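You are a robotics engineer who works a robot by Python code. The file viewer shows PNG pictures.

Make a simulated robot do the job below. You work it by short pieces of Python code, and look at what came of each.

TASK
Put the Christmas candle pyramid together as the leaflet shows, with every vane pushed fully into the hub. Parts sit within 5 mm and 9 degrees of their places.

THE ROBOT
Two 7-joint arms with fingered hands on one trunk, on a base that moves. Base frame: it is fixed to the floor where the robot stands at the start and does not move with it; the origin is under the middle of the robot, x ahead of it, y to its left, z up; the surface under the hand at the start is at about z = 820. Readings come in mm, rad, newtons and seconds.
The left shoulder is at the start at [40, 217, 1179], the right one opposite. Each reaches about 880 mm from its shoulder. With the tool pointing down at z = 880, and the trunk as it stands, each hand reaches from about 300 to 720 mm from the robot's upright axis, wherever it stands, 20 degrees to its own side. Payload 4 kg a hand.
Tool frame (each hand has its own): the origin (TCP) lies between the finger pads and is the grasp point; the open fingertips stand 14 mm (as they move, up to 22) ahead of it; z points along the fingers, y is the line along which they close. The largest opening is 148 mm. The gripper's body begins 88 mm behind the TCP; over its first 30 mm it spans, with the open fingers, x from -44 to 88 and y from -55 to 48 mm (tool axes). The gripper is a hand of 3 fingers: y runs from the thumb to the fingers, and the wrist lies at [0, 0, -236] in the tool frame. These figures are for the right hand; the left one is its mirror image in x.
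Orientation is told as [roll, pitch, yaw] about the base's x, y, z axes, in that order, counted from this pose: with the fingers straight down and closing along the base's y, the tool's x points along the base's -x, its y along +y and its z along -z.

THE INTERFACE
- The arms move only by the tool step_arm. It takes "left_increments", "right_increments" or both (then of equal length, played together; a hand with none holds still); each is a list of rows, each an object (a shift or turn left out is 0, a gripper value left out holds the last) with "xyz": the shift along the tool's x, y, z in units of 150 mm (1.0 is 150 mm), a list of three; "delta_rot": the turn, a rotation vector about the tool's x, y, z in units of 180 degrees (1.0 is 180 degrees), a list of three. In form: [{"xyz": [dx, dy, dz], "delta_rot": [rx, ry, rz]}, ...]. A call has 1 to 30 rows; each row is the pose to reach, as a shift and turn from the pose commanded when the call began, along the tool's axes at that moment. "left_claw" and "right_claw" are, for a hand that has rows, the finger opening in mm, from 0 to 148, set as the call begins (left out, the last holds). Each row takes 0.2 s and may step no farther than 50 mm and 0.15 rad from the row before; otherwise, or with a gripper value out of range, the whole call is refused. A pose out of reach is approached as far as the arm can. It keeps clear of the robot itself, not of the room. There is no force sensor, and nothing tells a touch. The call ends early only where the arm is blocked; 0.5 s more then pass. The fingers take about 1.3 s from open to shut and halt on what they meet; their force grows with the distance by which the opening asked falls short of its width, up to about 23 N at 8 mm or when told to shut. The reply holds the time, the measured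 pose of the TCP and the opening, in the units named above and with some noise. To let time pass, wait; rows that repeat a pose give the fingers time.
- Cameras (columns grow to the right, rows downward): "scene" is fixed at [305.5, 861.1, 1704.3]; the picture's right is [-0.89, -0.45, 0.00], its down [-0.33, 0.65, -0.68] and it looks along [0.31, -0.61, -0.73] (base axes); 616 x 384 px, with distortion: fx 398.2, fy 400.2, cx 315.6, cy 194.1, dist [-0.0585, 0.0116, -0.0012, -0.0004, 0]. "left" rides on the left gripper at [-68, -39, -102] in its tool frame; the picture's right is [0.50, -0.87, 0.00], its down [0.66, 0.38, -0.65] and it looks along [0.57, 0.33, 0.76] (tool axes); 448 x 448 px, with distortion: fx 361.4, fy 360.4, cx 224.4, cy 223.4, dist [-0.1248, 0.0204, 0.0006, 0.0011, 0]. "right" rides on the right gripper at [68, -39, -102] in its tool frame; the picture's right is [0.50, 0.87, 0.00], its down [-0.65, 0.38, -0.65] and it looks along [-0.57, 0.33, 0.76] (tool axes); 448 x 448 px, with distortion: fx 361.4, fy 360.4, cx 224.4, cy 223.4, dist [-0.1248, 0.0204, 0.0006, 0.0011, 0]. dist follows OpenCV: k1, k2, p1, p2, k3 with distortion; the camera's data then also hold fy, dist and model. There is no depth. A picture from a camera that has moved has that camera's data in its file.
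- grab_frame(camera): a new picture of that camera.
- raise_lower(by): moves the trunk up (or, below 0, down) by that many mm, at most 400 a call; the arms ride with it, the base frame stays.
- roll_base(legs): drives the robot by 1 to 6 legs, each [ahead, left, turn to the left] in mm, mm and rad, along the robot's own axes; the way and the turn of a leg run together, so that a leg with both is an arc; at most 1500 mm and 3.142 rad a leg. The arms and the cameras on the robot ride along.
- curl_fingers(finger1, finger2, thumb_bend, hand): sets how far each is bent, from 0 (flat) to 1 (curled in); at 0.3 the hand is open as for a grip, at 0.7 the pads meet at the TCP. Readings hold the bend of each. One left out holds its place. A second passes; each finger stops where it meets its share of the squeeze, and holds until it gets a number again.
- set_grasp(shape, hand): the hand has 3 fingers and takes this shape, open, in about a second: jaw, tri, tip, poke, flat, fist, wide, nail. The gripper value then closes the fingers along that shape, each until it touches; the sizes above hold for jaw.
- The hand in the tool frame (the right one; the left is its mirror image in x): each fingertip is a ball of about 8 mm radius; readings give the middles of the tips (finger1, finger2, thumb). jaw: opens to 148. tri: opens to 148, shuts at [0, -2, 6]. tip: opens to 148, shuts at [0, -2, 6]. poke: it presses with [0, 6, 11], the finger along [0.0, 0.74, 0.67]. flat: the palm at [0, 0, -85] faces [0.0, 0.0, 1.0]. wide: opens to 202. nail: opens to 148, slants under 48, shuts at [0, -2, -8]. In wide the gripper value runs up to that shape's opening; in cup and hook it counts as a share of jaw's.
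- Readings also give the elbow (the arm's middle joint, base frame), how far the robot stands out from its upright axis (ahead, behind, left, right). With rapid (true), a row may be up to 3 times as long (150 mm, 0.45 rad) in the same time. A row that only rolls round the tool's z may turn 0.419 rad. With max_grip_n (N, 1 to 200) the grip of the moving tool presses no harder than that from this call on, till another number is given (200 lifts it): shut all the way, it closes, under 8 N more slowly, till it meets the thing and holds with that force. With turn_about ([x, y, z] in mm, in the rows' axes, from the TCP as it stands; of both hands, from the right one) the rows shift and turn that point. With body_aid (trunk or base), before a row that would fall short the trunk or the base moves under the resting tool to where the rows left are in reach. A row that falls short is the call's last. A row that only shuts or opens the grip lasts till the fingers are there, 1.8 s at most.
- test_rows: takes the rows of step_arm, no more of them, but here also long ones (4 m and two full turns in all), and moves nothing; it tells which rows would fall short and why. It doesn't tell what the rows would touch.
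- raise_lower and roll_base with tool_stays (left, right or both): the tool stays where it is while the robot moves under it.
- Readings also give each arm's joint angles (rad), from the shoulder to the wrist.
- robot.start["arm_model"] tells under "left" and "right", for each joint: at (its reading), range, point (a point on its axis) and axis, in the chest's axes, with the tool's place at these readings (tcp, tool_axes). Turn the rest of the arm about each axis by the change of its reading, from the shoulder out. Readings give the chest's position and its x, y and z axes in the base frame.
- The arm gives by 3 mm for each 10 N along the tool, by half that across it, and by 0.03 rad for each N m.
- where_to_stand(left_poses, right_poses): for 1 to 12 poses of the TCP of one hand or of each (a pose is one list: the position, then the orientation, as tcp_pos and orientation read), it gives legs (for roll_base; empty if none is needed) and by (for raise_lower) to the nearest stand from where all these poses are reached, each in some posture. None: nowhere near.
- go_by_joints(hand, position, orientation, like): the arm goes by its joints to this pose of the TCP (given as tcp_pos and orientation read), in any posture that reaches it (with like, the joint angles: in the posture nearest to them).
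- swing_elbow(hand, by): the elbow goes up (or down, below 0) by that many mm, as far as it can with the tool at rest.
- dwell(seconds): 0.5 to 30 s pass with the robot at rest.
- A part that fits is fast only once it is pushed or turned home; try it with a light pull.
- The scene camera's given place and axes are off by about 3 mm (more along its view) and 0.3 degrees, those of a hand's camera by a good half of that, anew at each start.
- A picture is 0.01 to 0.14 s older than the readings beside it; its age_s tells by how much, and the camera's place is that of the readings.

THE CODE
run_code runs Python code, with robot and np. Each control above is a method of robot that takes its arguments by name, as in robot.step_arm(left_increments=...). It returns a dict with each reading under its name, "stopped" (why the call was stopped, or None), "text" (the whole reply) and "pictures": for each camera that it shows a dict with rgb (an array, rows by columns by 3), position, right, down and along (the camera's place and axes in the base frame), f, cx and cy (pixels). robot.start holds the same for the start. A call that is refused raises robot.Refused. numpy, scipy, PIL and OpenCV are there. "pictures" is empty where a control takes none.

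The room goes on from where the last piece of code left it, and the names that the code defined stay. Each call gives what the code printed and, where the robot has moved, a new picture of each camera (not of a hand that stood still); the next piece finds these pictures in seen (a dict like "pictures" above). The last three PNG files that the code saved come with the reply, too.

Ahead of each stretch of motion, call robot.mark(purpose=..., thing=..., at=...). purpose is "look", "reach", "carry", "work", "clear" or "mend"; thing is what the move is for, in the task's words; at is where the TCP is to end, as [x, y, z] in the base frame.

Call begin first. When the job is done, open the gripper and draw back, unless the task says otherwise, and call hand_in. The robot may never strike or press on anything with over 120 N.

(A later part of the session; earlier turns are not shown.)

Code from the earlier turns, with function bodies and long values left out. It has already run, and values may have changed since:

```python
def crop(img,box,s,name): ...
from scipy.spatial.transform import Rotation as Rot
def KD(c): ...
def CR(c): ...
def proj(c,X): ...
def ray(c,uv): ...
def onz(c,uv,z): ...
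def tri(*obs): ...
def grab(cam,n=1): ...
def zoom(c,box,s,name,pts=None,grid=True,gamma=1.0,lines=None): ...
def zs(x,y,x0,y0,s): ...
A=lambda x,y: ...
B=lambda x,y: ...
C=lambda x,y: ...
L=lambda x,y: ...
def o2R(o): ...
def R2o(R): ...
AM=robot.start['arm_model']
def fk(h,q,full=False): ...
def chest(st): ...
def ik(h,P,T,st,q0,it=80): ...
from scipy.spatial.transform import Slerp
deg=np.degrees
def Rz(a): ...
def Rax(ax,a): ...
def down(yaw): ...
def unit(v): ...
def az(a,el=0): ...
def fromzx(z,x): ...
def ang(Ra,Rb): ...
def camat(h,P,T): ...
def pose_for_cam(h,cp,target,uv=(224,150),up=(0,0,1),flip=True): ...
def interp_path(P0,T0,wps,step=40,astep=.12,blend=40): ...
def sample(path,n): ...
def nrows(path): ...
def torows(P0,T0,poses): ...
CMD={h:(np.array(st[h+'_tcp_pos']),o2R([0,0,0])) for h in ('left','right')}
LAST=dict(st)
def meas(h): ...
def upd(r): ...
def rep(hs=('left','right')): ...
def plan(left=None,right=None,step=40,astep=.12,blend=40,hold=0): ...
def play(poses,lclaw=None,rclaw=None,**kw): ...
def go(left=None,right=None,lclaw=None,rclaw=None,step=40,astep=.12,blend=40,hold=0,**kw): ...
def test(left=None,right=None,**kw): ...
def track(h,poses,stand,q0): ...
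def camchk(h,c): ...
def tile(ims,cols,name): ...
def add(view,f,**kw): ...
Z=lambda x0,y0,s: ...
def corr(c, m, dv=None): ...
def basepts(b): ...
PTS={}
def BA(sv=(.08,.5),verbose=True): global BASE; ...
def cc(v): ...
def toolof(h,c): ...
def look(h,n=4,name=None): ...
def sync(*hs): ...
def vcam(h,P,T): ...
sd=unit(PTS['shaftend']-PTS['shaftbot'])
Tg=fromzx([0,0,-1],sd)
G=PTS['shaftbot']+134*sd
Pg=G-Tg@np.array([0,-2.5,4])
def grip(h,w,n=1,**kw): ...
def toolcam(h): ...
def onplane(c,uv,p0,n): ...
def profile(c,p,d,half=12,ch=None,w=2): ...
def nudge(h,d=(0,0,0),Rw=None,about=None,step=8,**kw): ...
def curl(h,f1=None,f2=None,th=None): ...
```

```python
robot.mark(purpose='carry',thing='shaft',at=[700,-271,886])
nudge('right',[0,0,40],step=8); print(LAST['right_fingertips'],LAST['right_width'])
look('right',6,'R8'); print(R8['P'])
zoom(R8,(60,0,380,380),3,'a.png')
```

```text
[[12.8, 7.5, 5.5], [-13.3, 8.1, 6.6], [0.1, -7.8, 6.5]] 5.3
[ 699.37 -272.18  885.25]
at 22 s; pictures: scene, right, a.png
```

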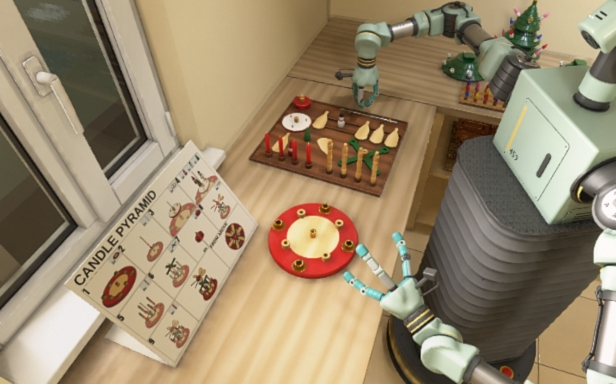

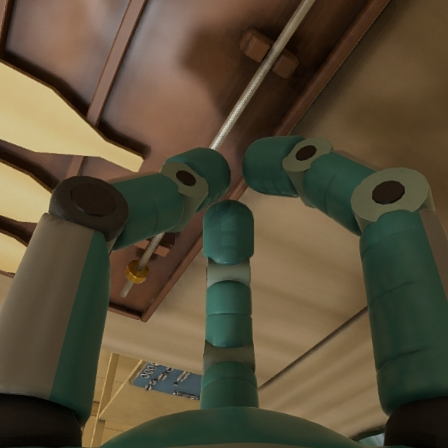

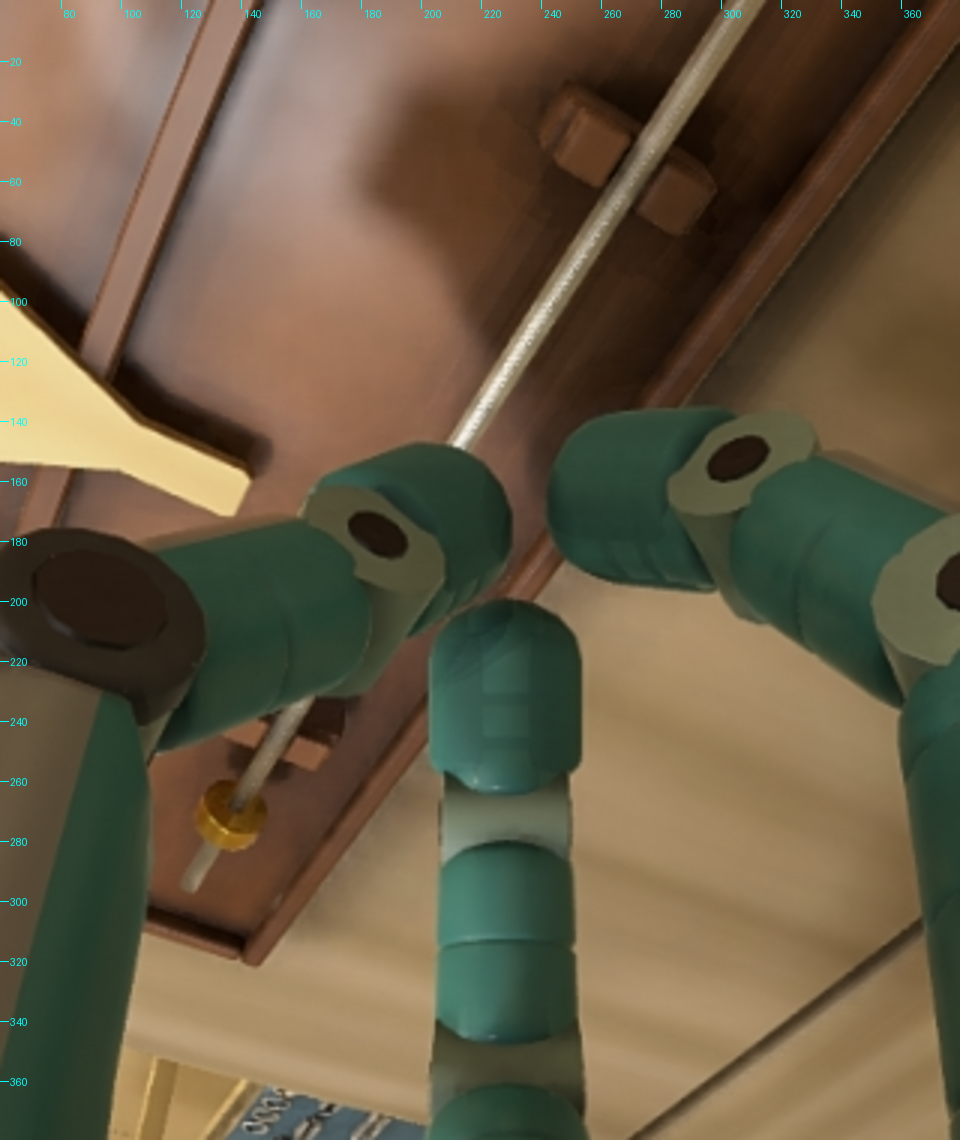

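```python
G=PTS['shaftbot']+121*sd; G[2]=840.2
Pg=G-Tg@np.array([0,-1.0,4.6]); print(Pg)
robot.mark(purpose='mend',thing='shaft',at=Pg.tolist())
curl('right',th=.645)
sync('right')
side=Tg@np.array([0,2.5,0])
go(right=[(Pg+side+[0,0,16],Tg,12),(Pg+side,Tg,7),(Pg,Tg,3)],blend=3,max_grip_n=12)
look('right',4,'R9'); print(R9['P']-Pg,LAST['right_fingertips'])
i1=zoom(R9,(150,90,310,260),4,None,pts=[proj(R9,G)])
curl('right',th=.76)
look('right',4,'R10'); print(R10['P']-Pg)
i2=zoom(R10,(150,90,310,260),4,None,pts=[proj(R10,G)])
tile([i1,i2],2,'a.png')
```

```text
[ 686.81 -270.58  844.8 ]
right width 13.8 [[12.8, 7.5, 5.5], [-13.3, 8.1, 6.6], [-0.5, -18.9, 7.0]] [0.66, 0.66, 0.64] t 23.1
right true [ 699.62 -272.05  885.37] -cmd [-0.43  0.55 -0.43] [-0.01  0.14 -0.09]
[ 1.17 -0.12  0.23] [[12.8, 7.5, 5.5], [-13.3, 8.1, 6.6], [-0.5, -18.9, 7.0]]
right width 5.4 [[12.2, 8.1, 5.8], [-14.1, 8.2, 5.8], [-0.4, -7.1, 5.9]] [0.66, 0.66, 0.7] t 26.1
[ 0.39  0.94 -0.03]
at 26 s; pictures: scene, right, a.png
```

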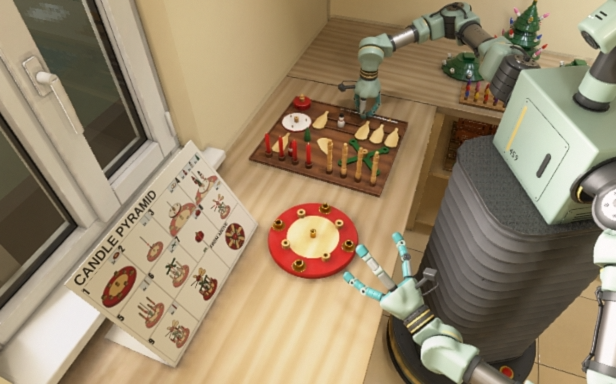

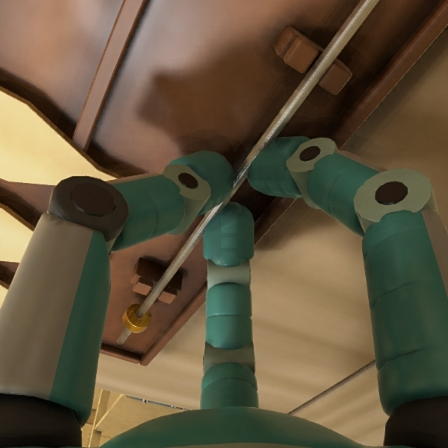

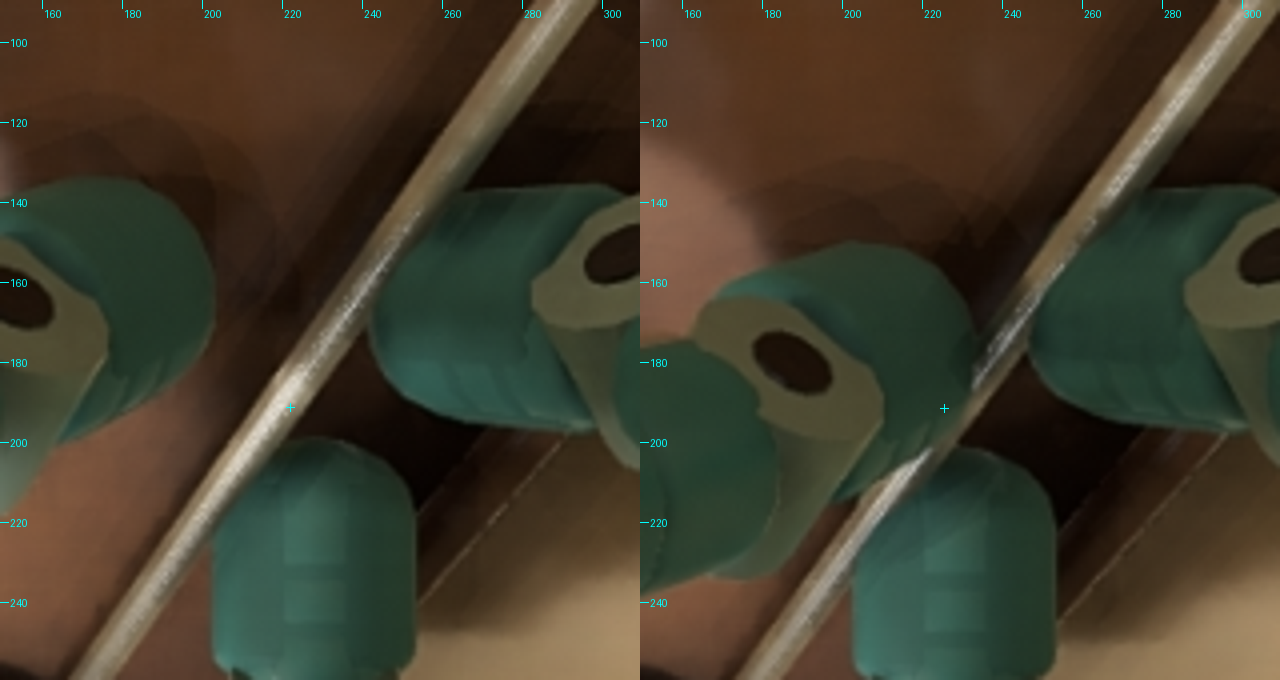

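```python
robot.mark(purpose='carry',thing='shaft',at=(Pg+[0,2,20]).tolist())
e=Tg@np.array([0,-1.9,0])
go(right=[(Pg+e,Tg,2),(Pg+e+[0,0,20],Tg,5)],blend=.5); print(LAST['right_fingertips'],LAST['right_width'],LAST['right_bend'])
look('right',6,'R11'); print(R11['P'])
zoom(R11,(60,0,400,380),3,'a.png')
```

```text
[[12.7, 8.3, 6.1], [-14.1, 8.2, 5.8], [-0.4, -7.1, 5.9]] 4.9 [0.66, 0.65, 0.7]
[ 687.33 -268.63  864.47]
at 28 s; pictures: scene, right, a.png
```

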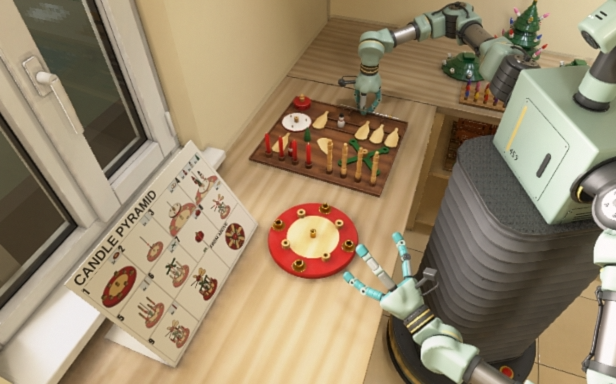

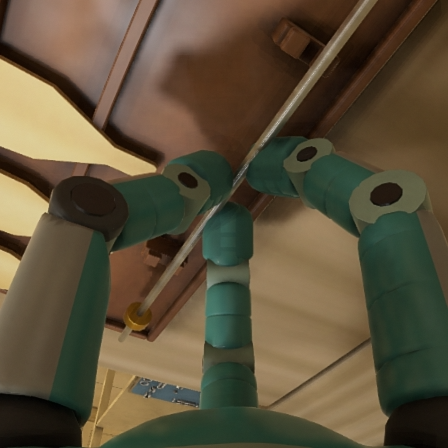

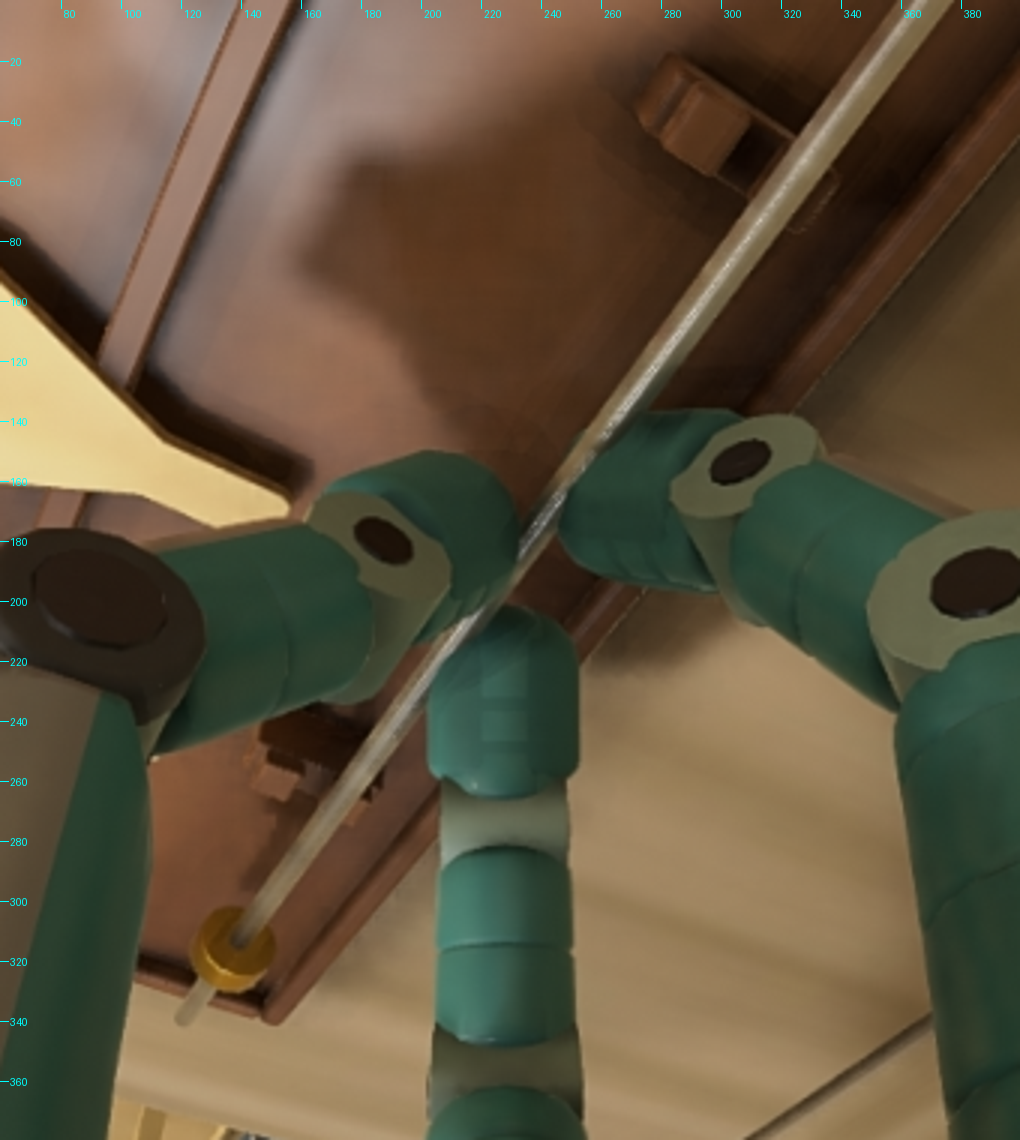

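```python
def standnow():
    c=LAST['chest position']; return (c[0],c[1],LAST['robot x, y, heading'][2],c[2])
def armpts(h,q):
    c,Rc=chest(standnow()); P,T,pts,axs=fk(h,q,True); W=pts@Rc.T+c; return W[1],W[3],W[5],Rc@P+c
def segdist(p,a,b):
    p,a,b=map(np.array,(p,a,b)); t=np.clip((p-a)@(b-a)/((b-a)@(b-a)),0,1); return np.linalg.norm(p-a-t*(b-a))
def clearance(h,poses,obst,every=3):
    o=track(h,poses,standnow(),LAST[h+'_joint angles'])
    for i in list(range(0,len(o),every))+[len(o)-1]:
        s,e,w,t=armpts(h,o[i][0]); hb=w+(t-w)*.63
        print(i,'q',o[i][0],'err',round(o[i][1],1),'elbow',e.round(),'wrist',w.round(),'clr',round(min(min(segdist(p,e,w),segdist(p,w,hb)) for p in obst)))
posts=[PTS['post%d'%i] for i in(1,2,3,4)]
BX=PTS['bearing'].copy()
Ti=fromzx(az(52),[0,0,1]); SH=np.array([-121,0,5.])
Pi=BX+[0,0,22]-Ti@SH
Tm=Slerp([0,1],Rot.from_matrix([Tg,Ti]))([.25,.75]).as_matrix()
Rw=[([680,-240,1010],Tm[0],30),([630,60,1130],Tm[1]),(Pi+[0,-30,90],Ti),(Pi,Ti,25)]
test(right=Rw,blend=70); ps=plan(right=Rw,blend=70); clearance('right',ps['right'],posts,2)
print([ (P+T@SH).round().tolist() for P,T in ps['right']])
```

```text
23 rows: right hand would fall short: row 10, 11, 12, 13, 14, 15, 16, 17, 18, 19, 20, 21, 22, 23 (row 10: joint 4 at its end (1 is at the shoulder); short by 6.0 mm and 0.017 rad; another posture of the arm reaches the last pose; with body_aid the robot looks for a place from which the rows are in reach)
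right fingertips at the last pose, as now bent (base frame): [[610.0, 287.0, 1016.0], [609.0, 286.0, 989.0], [596.0, 295.0, 1003.0]]
0 q [ 1.77  1.66 -1.97  1.81 -2.13  1.62 -1.38] err 0.1 elbow [ 465. -440. 1164.] wrist [ 680. -270. 1111.] clr 309
2 q [ 1.84  1.77 -1.84  1.96 -2.19  1.7  -1.44] err 0.0 elbow [ 434. -459. 1158.] wrist [ 647. -277. 1163.] clr 309
4 q [ 1.91  1.84 -1.72  2.08 -2.19  1.74 -1.47] err 0.0 elbow [ 413. -469. 1150.] wrist [ 611. -281. 1208.] clr 313
6 q [ 2.01  1.84 -1.68  2.26 -2.19  1.65 -1.34] err 0.0 elbow [ 414. -468. 1144.] wrist [ 568. -253. 1233.] clr 288
8 q [ 2.07  1.77 -1.74  2.44 -2.27  1.49 -1.08] err 0.0 elbow [ 438. -456. 1151.] wrist [ 530. -206. 1235.] clr 248
10 q [ 2.4   1.63 -2.09  2.48 -2.37  1.34 -0.89] err 17.1 elbow [ 478. -430. 1169.] wrist [ 525. -164. 1239.] clr 228
12 q [ 2.66  1.36 -2.54  2.48 -2.63  1.02 -0.43] err 35.0 elbow [ 513. -389. 1250.] wrist [ 526. -111. 1234.] clr 217
14 q [ 0.83  1.11 -0.53  2.48 -2.83  1.45 -0.94] err 39.8 elbow [ 562. -315. 1079.] wrist [ 523.  -69. 1205.] clr 200
16 q [ 0.27  0.51 -0.08  2.48 -2.83  1.25 -1.59] err 44.5 elbow [ 452. -214.  876.] wrist [ 501.  -42. 1091.] clr 128
18 q [ 0.21 -0.37  0.21  2.26 -2.83  1.17 -2.65] err 27.6 elbow [264.  23. 848.] wrist [ 483.   55. 1019.] clr 88
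20 q [ 0.15 -0.37  0.13  2.17 -2.83  1.02 -2.63] err 19.5 elbow [247.  13. 844.] wrist [476.  79. 991.] clr 87
22 q [ 0.12 -0.37  0.1   2.12 -2.83  0.93 -2.61] err 14.1 elbow [239.   8. 842.] wrist [471.  92. 973.] clr 94
22 q [ 0.12 -0.37  0.1   2.12 -2.83  0.93 -2.61] err 14.1 elbow [239.   8. 842.] wrist [471.  92. 973.] clr 94
[[566.0, -279.0, 867.0], [566.0, -277.0, 885.0], [567.0, -274.0, 905.0], [568.0, -270.0, 925.0], [569.0, -260.0, 943.0], [571.0, -240.0, 958.0], [572.0, -208.0, 968.0], [573.0, -172.0, 973.0], [575.0, -134.0, 979.0], [577.0, -97.0, 986.0], [580.0, -60.0, 993.0], [584.0, -21.0, 1001.0], [588.0, 20.0, 1006.0], [591.0, 62.0, 1007.0], [594.0, 105.0, 1002.0], [597.0, 147.0, 992.0], [600.0, 190.0, 984.0], [604.0, 233.0, 974.0], [606.0, 262.0, 955.0], [605.0, 274.0, 934.0], [605.0, 282.0, 910.0], [605.0, 289.0, 889.0], [605.0, 292.0, 881.0]]
at 28 s; pictures: scene
```

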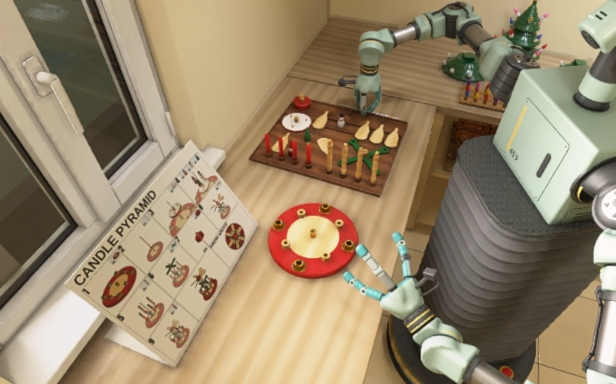

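```python
rng=np.random.default_rng(0)
def sols(h,P,T,stand=None,n=60):
    stand=stand or standnow(); lo,hi=np.array(AM[h]['range']).T; out=[]
    for i in range(n):
        q0=rng.uniform(lo,hi); q0[3]=rng.uniform(1,2.3)
        q,e,ea=ik(h,P,T,stand,q0,60)
        if e<1 and ea<.01: out.append(q)
    return out
for a in (25,40,55):
    Ti=fromzx(az(a),[0,0,1]); Pi=BX+[0,0,-18]-Ti@SH
    S=sols('right',Pi,Ti); print('az',a)
    rows=[]
    for q in S:
        s,e,w,t=armpts('right',q); hb=w+(t-w)*.63
        rows.append((round(e[2]),q,e.round(),w.round(),round(min(min(segdist(p,e,w),segdist(p,w,hb)) for p in posts))))
    rows.sort(key=lambda r:r[0])
    for r in rows[::max(1,len(rows)//10)]: print('  ',r[1:],)
```

```text
az 25
   (array([ 0.07, -0.34, -0.35,  1.96,  1.94,  0.78, -1.23]), array([225.,  -1., 839.]), array([387., 190., 962.]), 210)
   (array([ 0.35,  0.09, -0.82,  1.96, -0.56, -1.45,  2.97]), array([382., -62., 842.]), array([387., 190., 962.]), 165)
   (array([ 0.06, -0.37, -0.32,  1.96, -0.8 , -0.73,  2.26]), array([215.,   5., 843.]), array([387., 190., 962.]), 210)
   (array([ 0.06, -0.37, -0.32,  1.96, -0.8 , -0.73,  2.26]), array([215.,   5., 843.]), array([387., 190., 962.]), 210)
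   (array([ 0.06, -0.37, -0.32,  1.96, -0.8 , -0.73,  2.26]), array([215.,   5., 843.]), array([387., 190., 962.]), 210)
   (array([ 0.06, -0.37, -0.32,  1.96, -0.8 , -0.73,  2.26]), array([215.,   5., 843.]), array([387., 190., 962.]), 210)
   (array([ 0.61,  0.26, -1.16,  1.96,  1.71,  1.85, -0.93]), array([471., -66., 890.]), array([387., 190., 962.]), 102)
   (array([ 0.68,  0.28, -1.25,  1.96, -0.17, -1.95, -2.79]), array([490., -64., 905.]), array([387., 190., 962.]), 86)
   (array([ 0.84,  0.32, -1.45,  1.96,  0.04, -2.15, -2.53]), array([525., -52., 944.]), array([387., 190., 962.]), 51)
   (array([ 0.88,  0.32, -1.5 ,  1.96,  0.1 , -2.2 , -2.46]), array([532., -49., 954.]), array([387., 190., 962.]), 44)
   (array([ 1.07,  0.31, -1.73,  1.96,  0.4 , -2.42, -2.12]), array([ 558.,  -28., 1002.]), array([387., 190., 962.]), 43)
   (array([ 1.18,  0.29, -1.86,  1.96,  0.6 , -2.55, -1.9 ]), array([ 568.,  -11., 1033.]), array([387., 190., 962.]), 63)
   (array([ 1.57,  0.04, -2.39,  1.96,  2.01,  2.81, -0.39]), array([ 551.,   77., 1158.]), array([387., 190., 962.]), 163)
   (array([ 1.66, -0.07, -2.52,  1.96,  1.43, -2.7 , -0.93]), array([ 528.,  106., 1188.]), array([387., 190., 962.]), 186)
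az 40
   (array([ 0.1 , -0.12, -0.35,  2.07,  2.48,  0.78, -1.49]), array([277., -57., 821.]), array([421., 137., 962.]), 158)
   (array([ 0.21,  0.11, -0.58,  2.07, -0.38, -0.99,  2.53]), array([353., -98., 826.]), array([421., 137., 962.]), 145)
   (array([ 0.3 ,  0.22, -0.72,  2.07, -0.39, -1.11,  2.74]), array([ 395., -113.,  839.]), array([421., 137., 962.]), 132)
   (array([ 0.3 ,  0.22, -0.73,  2.07,  2.14,  1.12, -1.  ]), array([ 398., -114.,  840.]), array([421., 137., 962.]), 131)
   (array([ 0.31,  0.23, -0.73,  2.07, -0.39, -1.13,  2.76]), array([ 399., -114.,  841.]), array([421., 137., 962.]), 130)
   (array([ 0.41,  0.32, -0.88,  2.07, -0.36, -1.26,  2.96]), array([ 440., -123.,  860.]), array([421., 137., 962.]), 114)
   (array([ 0.42,  0.33, -0.89,  2.07, -0.36, -1.27,  2.97]), array([ 442., -123.,  862.]), array([421., 137., 962.]), 113)
   (array([ 0.65,  0.45, -1.21,  2.07, -0.25, -1.53, -2.96]), array([ 510., -123.,  913.]), array([421., 137., 962.]), 77)
   (array([ 1.19,  0.46, -1.89,  2.07,  1.94,  2.03, -0.44]), array([ 590.,  -70., 1043.]), array([421., 137., 962.]), 57)
   (array([ 1.58,  0.2 , -2.44,  2.07,  2.04,  2.38, -0.11]), array([ 583.,   26., 1161.]), array([421., 137., 962.]), 119)
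   (array([ 1.64,  0.13, -2.53,  2.07,  2.09,  2.41, -0.01]), array([ 571.,   48., 1180.]), array([421., 137., 962.]), 130)
az 55
   (array([ 0.13,  0.01, -0.25,  2.09,  0.36, -0.76,  1.67]), array([315., -91., 819.]), array([467.,  94., 962.]), 96)
   (array([ 0.17,  0.14, -0.37,  2.09,  0.18, -0.74,  1.96]), array([ 352., -119.,  824.]), array([467.,  94., 962.]), 93)
   (array([ 0.09, -0.35,  0.07,  2.09,  0.75, -0.94,  1.08]), array([236.,  -2., 838.]), array([467.,  94., 962.]), 97)
   (array([ 0.36,  0.44, -0.75,  2.09,  2.51,  0.86, -0.9 ]), array([ 451., -168.,  868.]), array([467.,  94., 962.]), 75)
   (array([ 0.48,  0.53, -0.92,  2.09, -0.26, -0.95,  2.95]), array([ 488., -176.,  896.]), array([467.,  94., 962.]), 65)
   (array([ 0.49,  0.54, -0.94,  2.09, -0.27, -0.96,  2.97]), array([ 492., -177.,  899.]), array([467.,  94., 962.]), 64)
   (array([ 0.66,  0.62, -1.17,  2.09,  2.25,  1.09, -0.5 ]), array([ 530., -177.,  937.]), array([467.,  94., 962.]), 53)
   (array([ 0.84,  0.66, -1.42,  2.09, -0.3 , -1.23, -2.82]), array([ 562., -168.,  977.]), array([467.,  94., 962.]), 45)
   (array([ 0.94,  0.67, -1.55,  2.09,  2.13,  1.3 , -0.29]), array([ 575., -161.,  999.]), array([467.,  94., 962.]), 43)
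   (array([ 1.19,  0.64, -1.89,  2.09, -0.21, -1.49, -2.41]), array([ 601., -132., 1056.]), array([467.,  94., 962.]), 46)
at 28 s; pictures: none, as the robot has not moved
```

```python
def fkw(h,q,stand=None):
    c,Rc=chest(stand or standnow()); P,T,pts,axs=fk(h,q,True); W=pts@Rc.T+c; return Rc@P+c,Rc@T,W[3],W[5]
for dz in (0,120):
  sn=standnow(); sn=sn[:3]+(sn[3]+dz,)
  for a in (35,48):
    Ti=fromzx(az(a),[0,0,1]); 
    for zt in (-18,):
        Pi=BX+[0,0,zt]-Ti@SH
        S=[q for q in sols('right',Pi,Ti,sn,80) if q[5]<0]; print('dz',dz,'az',a)
        rows=[]
        for q in S:
            P,T,e,w=fkw('right',q,sn); hb=w+(P-w)*.63
            rows.append((round(e[2]),q,e.round(),round(min(min(segdist(p,e,w),segdist(p,w,hb)) for p in posts))))
        rows.sort(key=lambda r:r[0]); rows=[r for r in rows if r[0]>980]
        for r in rows[::max(1,len(rows)//5)]: print('  ',r[1:],)
print(robot.go_by_joints.__doc__)
```

```text
dz 0 az 35
   (array([ 0.96,  0.44, -1.61,  2.04,  0.04, -1.99, -2.48]), array([560., -80., 981.]), 44)
   (array([ 1.04,  0.43, -1.71,  2.05,  0.12, -2.07, -2.36]), array([ 570.,  -70., 1002.]), 45)
   (array([ 1.14,  0.42, -1.83,  2.05,  0.23, -2.16, -2.21]), array([ 580.,  -57., 1026.]), 53)
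   (array([ 1.17,  0.41, -1.87,  2.05,  0.27, -2.19, -2.16]), array([ 583.,  -52., 1036.]), 57)
   (array([ 1.18,  0.4 , -1.88,  2.04,  0.28, -2.2 , -2.14]), array([ 583.,  -50., 1038.]), 58)
   (array([ 1.27,  0.37, -2.  ,  2.05,  0.4 , -2.28, -1.98]), array([ 588.,  -35., 1063.]), 72)
dz 0 az 48
   (array([ 1.17,  0.56, -1.86,  2.1 , -0.06, -1.73, -2.37]), array([ 596., -107., 1044.]), 52)
   (array([ 1.23,  0.54, -1.95,  2.1 , -0.02, -1.78, -2.28]), array([ 601.,  -97., 1060.]), 56)
   (array([ 1.34,  0.5 , -2.09,  2.1 ,  0.06, -1.87, -2.14]), array([ 606.,  -78., 1086.]), 64)
   (array([ 1.41,  0.46, -2.19,  2.1 ,  0.12, -1.94, -2.01]), array([ 607.,  -61., 1108.]), 72)
   (array([ 1.47,  0.41, -2.28,  2.1 ,  0.19, -2.  , -1.9 ]), array([ 606.,  -45., 1126.]), 80)
   (array([ 1.63,  0.25, -2.53,  2.1 ,  0.41, -2.18, -1.55]), array([ 591.,    8., 1175.]), 101)
dz 120 az 35
   (array([ 0.88,  0.37, -1.81,  1.72, -0.14, -1.9 , -2.21]), array([ 535.,  -71., 1070.]), 89)
   (array([ 0.96,  0.35, -1.93,  1.72, -0.02, -1.99, -2.08]), array([ 545.,  -55., 1088.]), 94)
   (array([ 1.  ,  0.34, -1.99,  1.72,  0.03, -2.04, -2.02]), array([ 549.,  -47., 1097.]), 98)
   (array([ 1.14,  0.26, -2.2 ,  1.72,  0.28, -2.2 , -1.76]), array([ 557.,  -11., 1131.]), 115)
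   (array([ 1.27,  0.13, -2.44,  1.72,  0.58, -2.36, -1.44]), array([ 552.,   35., 1170.]), 139)
   (array([ 1.32,  0.07, -2.54,  1.72,  0.71, -2.4 , -1.3 ]), array([ 545.,   56., 1185.]), 149)
dz 120 az 48
   (array([ 0.37,  0.44, -1.03,  1.77, -0.78, -0.92, -2.92]), array([ 444., -166.,  984.]), 94)
   (array([ 0.52,  0.5 , -1.27,  1.77, -0.69, -1.12, -2.72]), array([ 485., -159., 1012.]), 83)
   (array([ 0.85,  0.52, -1.75,  1.77, -0.45, -1.48, -2.35]), array([ 546., -122., 1074.]), 74)
   (array([ 0.95,  0.49, -1.91,  1.77, -0.35, -1.6 , -2.22]), array([ 560., -103., 1096.]), 76)
   (array([ 0.98,  0.48, -1.94,  1.77, -0.33, -1.63, -2.19]), array([ 563.,  -99., 1101.]), 77)
   (array([ 1.04,  0.46, -2.04,  1.77, -0.26, -1.71, -2.1 ]), array([ 569.,  -85., 1115.]), 80)
   (array([ 1.21,  0.35, -2.32,  1.77, -0.02, -1.93, -1.81]), array([ 578.,  -37., 1156.]), 93)
   (array([ 1.25,  0.31, -2.39,  1.77,  0.05, -1.98, -1.73]), array([ 578.,  -23., 1167.]), 97)
   (array([ 1.32,  0.22, -2.54,  1.77,  0.21, -2.09, -1.55]), array([ 573.,    8., 1187.]), 105)
None
at 28 s; pictures: none, as the robot has not moved
```

```python
robot.mark(purpose='carry',thing='shaft',at=[687,-269,985])
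r=upd(robot.raise_lower(by=120,tool_stays='left')); sync(); rep(); print(LAST['right_fingertips'])
qa=np.array(LAST['right_joint angles'])
Ti=fromzx(az(36),[0,0,1]); Pi=BX+[0,0,25]-Ti@SH
qb,e,ea=ik('right',Pi+[0,0,80],Ti,standnow(),[1.1,.3,-2.1,1.85,.2,-2.1,-1.9]); print(qb,e)
for t in np.linspace(0,1,11):
    P,T,e,w=fkw('right',qa+(qb-qa)*t); print(round(t,1),P.round(),'z',T[:,2],'tip',(P+T@SH).round(),'wrist',w.round(),'elbow',e.round())
```

```text
left true [423.54 365.71 965.52] -cmd [-1.3   0.36 -0.94] [-0.06 -0.02 -0.04]
right true [ 688.55 -267.54  985.24] -cmd [  1.91   1.15 120.44] [ 0.24 -0.34  0.39]
left tcp [425.5 365.6 965.9] err [ 1.96 -0.11  0.38] rot err [-0.   -0.07 -0.07] w 147.8 q [0.511, 0.801, -1.255, 1.546, -2.515, -0.866, -0.951]
right tcp [ 686.6 -268.   985.4] err [-1.95 -0.46  0.16] rot err [-0.04  0.07 -0.03] w 4.9 q [1.826, 1.662, -2.047, 1.798, -2.126, 1.609, -1.379]
t 30.5 base [98.4, 18.7, 0.617] chest [103.2, 17.8, 1298.6]
[[12.7, 8.3, 6.1], [-14.1, 8.2, 5.8], [-0.4, -7.1, 5.9]]
[ 1.25  0.39 -1.97  2.05  0.34 -2.23 -2.04] 0.0012670530314657607
0.0 [ 686. -270.  990.] z [ 0.01  0.01 -1.  ] tip [ 566. -282.  983.] wrist [ 683. -273. 1225.] elbow [ 467. -439. 1284.]
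0.1 [ 713. -157.  995.] z [ 0.1   0.26 -0.96] tip [ 604. -201.  966.] wrist [ 690. -218. 1221.] elbow [ 502. -412. 1294.]
0.2 [ 717.  -40. 1012.] z [ 0.12  0.52 -0.84] tip [625. -97. 958.] wrist [ 688. -163. 1211.] elbow [ 534. -379. 1299.]
0.3 [ 706.   66. 1042.] z [ 0.11  0.74 -0.66] tip [629.  16. 964.] wrist [ 679. -109. 1197.] elbow [ 562. -342. 1298.]
0.4 [ 691.  153. 1077.] z [ 0.13  0.89 -0.44] tip [624. 121. 982.] wrist [ 661.  -57. 1180.] elbow [ 585. -302. 1292.]
0.5 [ 681.  216. 1108.] z [ 0.2   0.95 -0.23] tip [ 620.  209. 1003.] wrist [ 635.   -9. 1161.] elbow [ 603. -260. 1281.]
0.6 [ 677.  257. 1124.] z [ 0.32  0.94 -0.07] tip [ 623.  273. 1017.] wrist [ 601.   34. 1141.] elbow [ 614. -216. 1266.]
0.7 [ 673.  280. 1125.] z [0.47 0.88 0.01] tip [ 629.  310. 1016.] wrist [ 561.   73. 1123.] elbow [ 618. -171. 1247.]
0.8 [ 662.  289. 1112.] z [0.62 0.78 0.02] tip [ 632.  323. 1000.] wrist [ 515.  105. 1107.] elbow [ 616. -127. 1226.]
0.9 [ 638.  290. 1096.] z [0.74 0.68 0.01] tip [625. 314. 978.] wrist [ 464.  131. 1094.] elbow [ 606.  -83. 1203.]
1.0 [ 601.  289. 1085.] z [ 0.81  0.59 -0.  ] tip [605. 292. 964.] wrist [ 410.  150. 1085.] elbow [ 590.  -42. 1180.]
at 31 s; pictures: scene, right
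```

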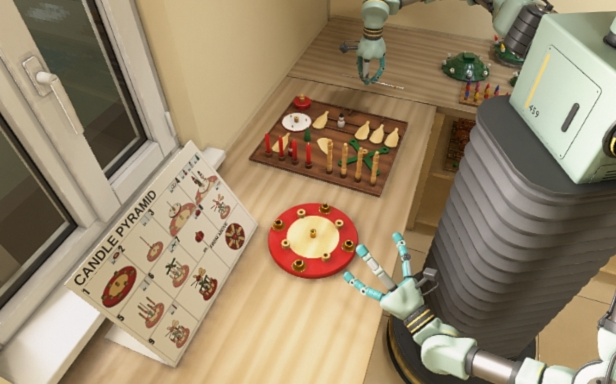

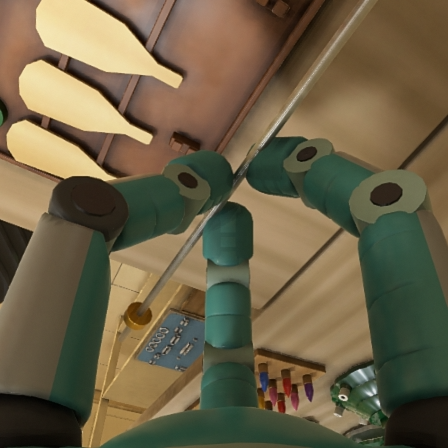

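```python
def jpath(h,qb,Pend,Tend,bump=lambda t:np.zeros(3),n=12,qa=None):
    qa=np.array(LAST[h+'_joint angles']) if qa is None else qa; P0,T0=CMD[h]
    Pa,Ta,_,_=fkw(h,qa); Pb,Tb,_,_=fkw(h,qb); W=[]
    for t in np.linspace(0,1,n+1)[1:]:
        P,T,_,_=fkw(h,qa+(np.array(qb)-qa)*t)
        dR=Rot.from_rotvec((1-t)*Rot.from_matrix(T0@Ta.T).as_rotvec()+t*Rot.from_matrix(Tend@Tb.T).as_rotvec()).as_matrix()
        W.append((P+(1-t)*(P0-Pa)+t*(Pend-Pb)+bump(t),dR@T))
    return W
Rw=jpath('right',qb,Pi+[0,0,60],Ti,lambda t:np.array([0,0,55*np.interp(t,[0,.18,.35,.7,1],[0,1,1,0,0])]))+[(Pi,Ti,20)]
test(right=Rw,step=35,astep=.1); ps=plan(right=Rw,step=35,astep=.1)
print([(P+T@SH).round().tolist() for P,T in ps['right']])
clearance('right',ps['right'],posts,3)
```

```text
32 rows: right hand would fall short: row 22, 23, 24, 25, 26, 27, 28, 29, 30 (row 22: the arm would meet the robot's body; short by 6.0 mm and 0.052 rad; another posture of the arm reaches the last pose; with body_aid the robot looks for a place from which the rows are in reach)
right fingertips at the last pose, as now bent (base frame): [[611.0, 286.0, 1018.0], [611.0, 285.0, 991.0], [601.0, 297.0, 1005.0]]
[[571.0, -273.0, 981.0], [579.0, -257.0, 983.0], [588.0, -239.0, 986.0], [597.0, -221.0, 989.0], [605.0, -198.0, 993.0], [611.0, -173.0, 997.0], [617.0, -147.0, 1001.0], [622.0, -120.0, 1004.0], [625.0, -89.0, 1005.0], [628.0, -57.0, 1006.0], [629.0, -24.0, 1008.0], [629.0, 12.0, 1011.0], [628.0, 48.0, 1014.0], [627.0, 84.0, 1016.0], [625.0, 122.0, 1018.0], [623.0, 159.0, 1020.0], [621.0, 195.0, 1022.0], [621.0, 229.0, 1022.0], [622.0, 260.0, 1020.0], [625.0, 285.0, 1014.0], [628.0, 304.0, 1006.0], [631.0, 316.0, 997.0], [632.0, 321.0, 987.0], [631.0, 322.0, 977.0], [627.0, 317.0, 966.0], [623.0,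 311.0, 957.0], [615.0, 303.0, 950.0], [609.0, 294.0, 944.0], [605.0, 292.0, 928.0], [605.0, 292.0, 908.0], [605.0, 292.0, 890.0], [605.0, 292.0, 884.0]]
0 q [ 1.83  1.63 -2.06  1.79 -2.1   1.58 -1.38] err 0.2 elbow [ 474. -434. 1287.] wrist [ 687. -264. 1224.] clr 325
3 q [ 1.85  1.56 -2.05  1.82 -1.95  1.4  -1.45] err 0.0 elbow [ 494. -418. 1294.] wrist [ 691. -227. 1241.] clr 280
6 q [ 1.86  1.48 -2.03  1.86 -1.77  1.18 -1.5 ] err 0.0 elbow [ 516. -399. 1304.] wrist [ 692. -187. 1257.] clr 240
9 q [ 1.8   1.38 -1.99  1.88 -1.58  0.87 -1.53] err 0.0 elbow [ 539. -373. 1309.] wrist [ 688. -142. 1255.] clr 207
12 q [ 1.69  1.27 -1.92  1.91 -1.41  0.51 -1.52] err 0.0 elbow [ 564. -339. 1305.] wrist [ 676.  -92. 1239.] clr 196
15 q [ 1.44  1.15 -1.73  1.94 -1.94  0.15 -0.9 ] err 0.1 elbow [ 586. -299. 1272.] wrist [ 652.  -37. 1203.] clr 204
18 q [ 0.73  0.87 -0.9   1.95 -2.83  0.38 -0.51] err 0.2 elbow [ 559. -248. 1123.] wrist [ 610.   26. 1152.] clr 195
21 q [ 0.28  0.06 -0.1   1.96 -2.83  0.8  -1.67] err 0.1 elbow [374. -80. 957.] wrist [ 547.   83. 1104.] clr 108
24 q [ 0.14 -0.37  0.11  1.95 -2.83  0.69 -2.28] err 8.6 elbow [247.  13. 966.] wrist [ 488.  115. 1063.] clr 145
27 q [-0.   -0.37 -0.    1.93 -2.83  0.39 -2.4 ] err 21.8 elbow [205. -13. 959.] wrist [ 440.  123. 1025.] clr 153
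30 q [-0.05 -0.37 -0.03  1.83 -2.83  0.23 -2.36] err 13.3 elbow [193. -21. 958.] wrist [424. 133. 988.] clr 156
31 q [-0.05 -0.37 -0.03  1.81 -2.83  0.22 -2.35] err 12.2 elbow [192. -21. 958.] wrist [423. 134. 984.] clr 157
at 31 s; pictures: scene
```

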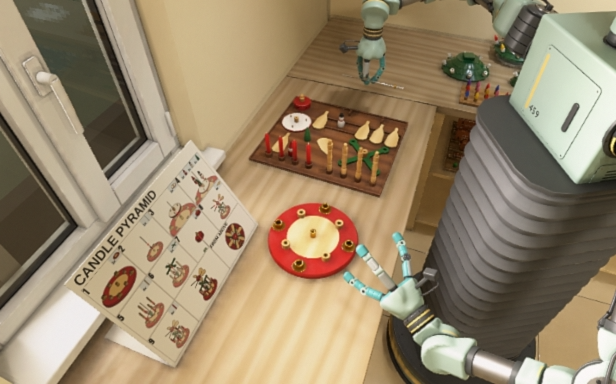

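```python
robot.mark(purpose='carry',thing='shaft',at=(Pi+[0,0,20]).tolist())
go(right=Rw[:5],step=35,astep=.1); rep(['right'])
qa=np.array(LAST['right_joint angles']); Pe=Pi+[0,0,20]
qb,e,ea=ik('right',Pe,Ti,standnow(),[1.2,.3,-2.2,1.85,.2,-2.1,-1.9]); print(qb,e)
tips=[]
for t in np.linspace(0,1,7):
    P,T,e,w=fkw('right',qa+(qb-qa)*t); tips.append(P+T@SH); print(round(t,1),P.round(),'tip',(P+T@SH).round(),'wrist',w.round(),'elbow',e.round())
def byjoints(h,P,T,like):
    r=upd(robot.go_by_joints(hand=h,position=np.array(P).tolist(),orientation=R2o(T).tolist(),like=np.array(like).tolist())); CMD[h]=(np.array(P),T); return r
if min(t[2] for t in tips)>890 and LAST['right_width']<8:
    byjoints('right',Pe,Ti,qb); rep(['right']); print(LAST['right_elbow'],LAST['right_fingertips'])
    look('right',4,'R12'); look('left',4,'L12')
```

```text
right tcp [ 689.5  163.5 1117.4] err [-1.03 -2.84  0.92] rot err [0.01 0.05 0.02] w 4.7 q [1.602, 1.18, -1.915, 1.95, -1.552, 0.136, -1.237]
t 34.5 base [98.4, 18.6, 0.617] chest [102.3, 17.9, 1304.0]
[ 1.19  0.34 -2.1   1.89  0.27 -2.2  -1.91] 0.007673670902402362
0.0 [ 687.  160. 1123.] tip [ 621.  133. 1026.] wrist [ 655.  -54. 1217.] elbow [ 580. -310. 1301.]
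0.2 [ 660.  224. 1143.] tip [ 595.  219. 1041.] wrist [ 635.   -7. 1182.] elbow [ 600. -263. 1287.]
0.3 [ 653.  267. 1149.] tip [ 590.  287. 1048.] wrist [ 605.   36. 1146.] elbow [ 613. -215. 1268.]
0.5 [ 656.  291. 1134.] tip [ 601.  329. 1033.] wrist [ 567.   74. 1111.] elbow [ 616. -167. 1244.]
0.7 [ 655.  299. 1099.] tip [616. 343. 993.] wrist [ 522.  106. 1078.] elbow [ 612. -119. 1217.]
0.8 [ 637.  295. 1058.] tip [620. 328. 943.] wrist [ 469.  131. 1049.] elbow [ 598.  -74. 1189.]
1.0 [ 601.  289. 1025.] tip [605. 292. 904.] wrist [ 410.  150. 1025.] elbow [ 575.  -31. 1160.]
code27:12: UserWarning: Gimbal lock detected. Setting third angle to zero since it is not possible to uniquely determine all angles.
  byjoints('right',Pe,Ti,qb); rep(['right']); print(LAST['right_elbow'],LAST['right_fingertips'])
Traceback (most recent call last):
  File "code27", line 12, in <module>
    byjoints('right',Pe,Ti,qb); rep(['right']); print(LAST['right_elbow'],LAST['right_fingertips'])
    ~~~~~~~~^^^^^^^^^^^^^^^^^^
  File "code27", line 10, in byjoints
    r=upd(robot.go_by_joints(hand=h,position=np.array(P).tolist(),orientation=R2o(T).tolist(),like=np.array(like).tolist())); CMD[h]=(np.array(P),T); return r
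          ~~~~~~~~~~~~~~~~~~^^^^^^^^^^^^^^^^^^^^^^^^^^^^^^^^^^^^^^^^^^^^^^^^^^^^^^^^^^^^^^^^^^^^^^^^^^^^^^^^^^^^^^^^^^^^^^^
Refused: it found no way there; nothing moved
at 35 s; pictures: scene, right
```

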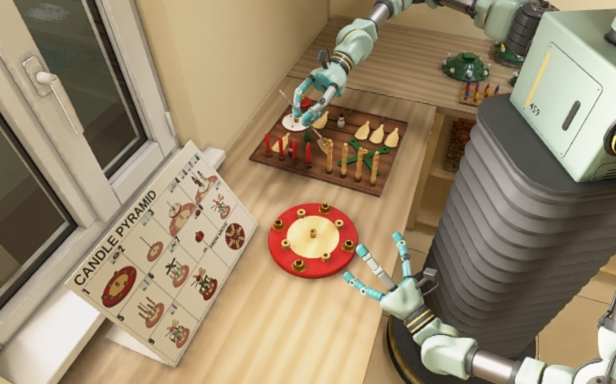

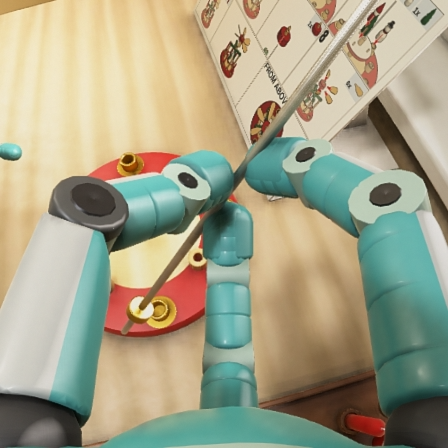

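```python
import warnings; warnings.filterwarnings('ignore')
look('right',4,'R12'); sync('right')
for a in (50,40):
    Ti=fromzx(az(a),[0,0,1]); Pi=BX+[0,0,25]-Ti@SH
    qb,e,ea=ik('right',Pi+[0,0,30],Ti,standnow(),[1.1,.45,-2.0,1.85,-.2,-1.8,-2.1]); print(qb,e)
    Rw=jpath('right',qb,Pi+[0,0,30],Ti,n=8)+[(Pi+[0,0,-43],Ti,20)]
    test(right=Rw,step=30,astep=.1); ps=plan(right=Rw,step=30,astep=.1)
    clearance('right',ps['right'],posts,3)
```

```text
right true [ 690.78  163.7  1117.21] -cmd [ 0.25 -2.64  0.73] [-0.04 -0.02  0.05]
[ 1.19  0.52 -2.06  1.96 -0.16 -1.72 -2.17] 0.019468451194459477
17 rows: every row is in reach
right fingertips at the last pose, as now bent (base frame): [[612.0, 289.0, 974.0], [612.0, 289.0, 947.0], [599.0, 298.0, 961.0]]
0 q [ 1.55  1.15 -1.88  1.93 -1.49  0.1  -1.3 ] err 0.1 elbow [ 585. -301. 1293.] wrist [ 656.  -44. 1207.] clr 203
3 q [ 1.47  0.99 -1.94  1.94 -1.17 -0.38 -1.5 ] err 0.1 elbow [ 605. -246. 1272.] wrist [ 621.    9. 1158.] clr 199
6 q [ 1.31  0.8  -1.93  1.95 -0.74 -0.9  -1.84] err 0.1 elbow [ 611. -185. 1224.] wrist [ 560.   61. 1100.] clr 150
9 q [ 1.16  0.66 -1.9   1.96 -0.44 -1.31 -2.13] err 0.0 elbow [ 599. -143. 1176.] wrist [ 499.   91. 1060.] clr 126
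12 q [ 1.05  0.56 -1.88  1.94 -0.28 -1.59 -2.33] err 0.0 elbow [ 580. -115. 1135.] wrist [ 451.  107. 1027.] clr 115
15 q [ 0.96  0.51 -1.92  1.77 -0.39 -1.55 -2.22] err 0.0 elbow [ 563. -108. 1107.] wrist [450. 107. 969.] clr 78
16 q [ 0.95  0.5  -1.93  1.74 -0.4  -1.55 -2.2 ] err 0.1 elbow [ 561. -107. 1104.] wrist [450. 107. 962.] clr 74
[ 1.07  0.45 -1.89  1.94 -0.01 -1.93 -2.22] 0.09785084911375944
20 rows: every row is in reach
right fingertips at the last pose, as now bent (base frame): [[611.0, 288.0, 974.0], [611.0, 288.0, 947.0], [600.0, 299.0, 961.0]]
0 q [ 1.56  1.15 -1.88  1.93 -1.49  0.1  -1.3 ] err 0.1 elbow [ 585. -301. 1294.] wrist [ 656.  -45. 1208.] clr 204
3 q [ 1.47  1.01 -1.91  1.93 -1.22 -0.33 -1.44] err 0.0 elbow [ 603. -252. 1274.] wrist [ 629.    5. 1168.] clr 209
6 q [ 1.33  0.84 -1.88  1.93 -0.83 -0.81 -1.72] err 0.1 elbow [ 611. -196. 1233.] wrist [ 579.   57. 1119.] clr 167
9 q [ 1.18  0.69 -1.83  1.94 -0.51 -1.23 -1.98] err 0.0 elbow [ 602. -150. 1184.] wrist [ 521.   96. 1079.] clr 142
12 q [ 1.04  0.56 -1.77  1.94 -0.28 -1.58 -2.21] err 0.0 elbow [ 582. -116. 1138.] wrist [ 464.  122. 1051.] clr 130
15 q [ 0.94  0.47 -1.75  1.91 -0.15 -1.8  -2.37] err 0.0 elbow [ 558.  -94. 1102.] wrist [ 421.  137. 1024.] clr 118
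18 q [ 0.88  0.43 -1.81  1.74 -0.25 -1.75 -2.26] err 0.0 elbow [ 541.  -89. 1080.] wrist [421. 137. 968.] clr 89
19 q [ 0.87  0.42 -1.81  1.72 -0.26 -1.75 -2.25] err 0.1 elbow [ 539.  -88. 1078.] wrist [421. 137. 962.] clr 87
at 35 s; pictures: scene
```

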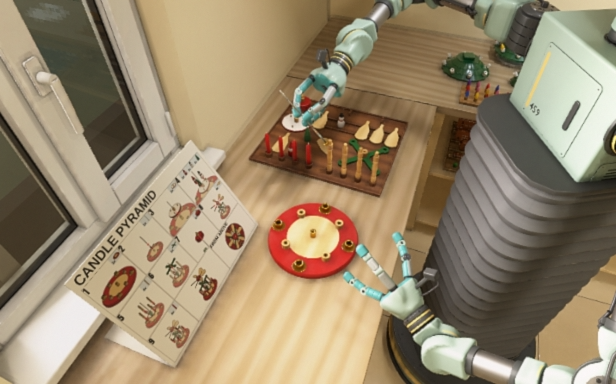

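```python
Pi=BX+[0,0,20]-Ti@SH
Rw=jpath('right',qb,Pi+[0,0,35],Ti,n=8)+[(Pi,Ti,15)]
robot.mark(purpose='carry',thing='shaft',at=Pi.tolist())
go(right=Rw,step=30,astep=.1); rep(['right']); print(LAST['right_elbow'],LAST['right_fingertips'])
look('right',6,'R13'); look('left',6,'L13'); print(R13['P']-Pi,deg(Rot.from_matrix(R13['T']@Ti.T).as_rotvec()))
zoom(R13,(60,240,200,400),8,'a.png',pts=[proj(R13,BX),proj(R13,BX+[0,0,20])]); zoom(L13,(190,40,330,240),6,'b.png',pts=[proj(L13,BX),proj(L13,BX+[0,0,20]),proj(L13,BX+[0,0,120])])
```

```text
right tcp [ 604.   291.5 1000. ] err [ 2.58  3.12 -0.01] rot err [-0.19  0.11 -0.09] w 4.7 q [0.843, 0.466, -1.672, 1.859, -0.262, -1.716, -2.426]
t 40.2 base [98.4, 18.7, 0.617] chest [102.4, 21.4, 1303.8]
[544.3, -103.2, 1074.1] [[13.8, 7.7, 7.0], [-14.1, 8.2, 5.8], [-0.4, -7.1, 5.9]]
[ 2.61  3.11 -0.05] [-0.31  0.11 -0.24]
at 40 s; pictures: scene, right, a.png, b.png
```

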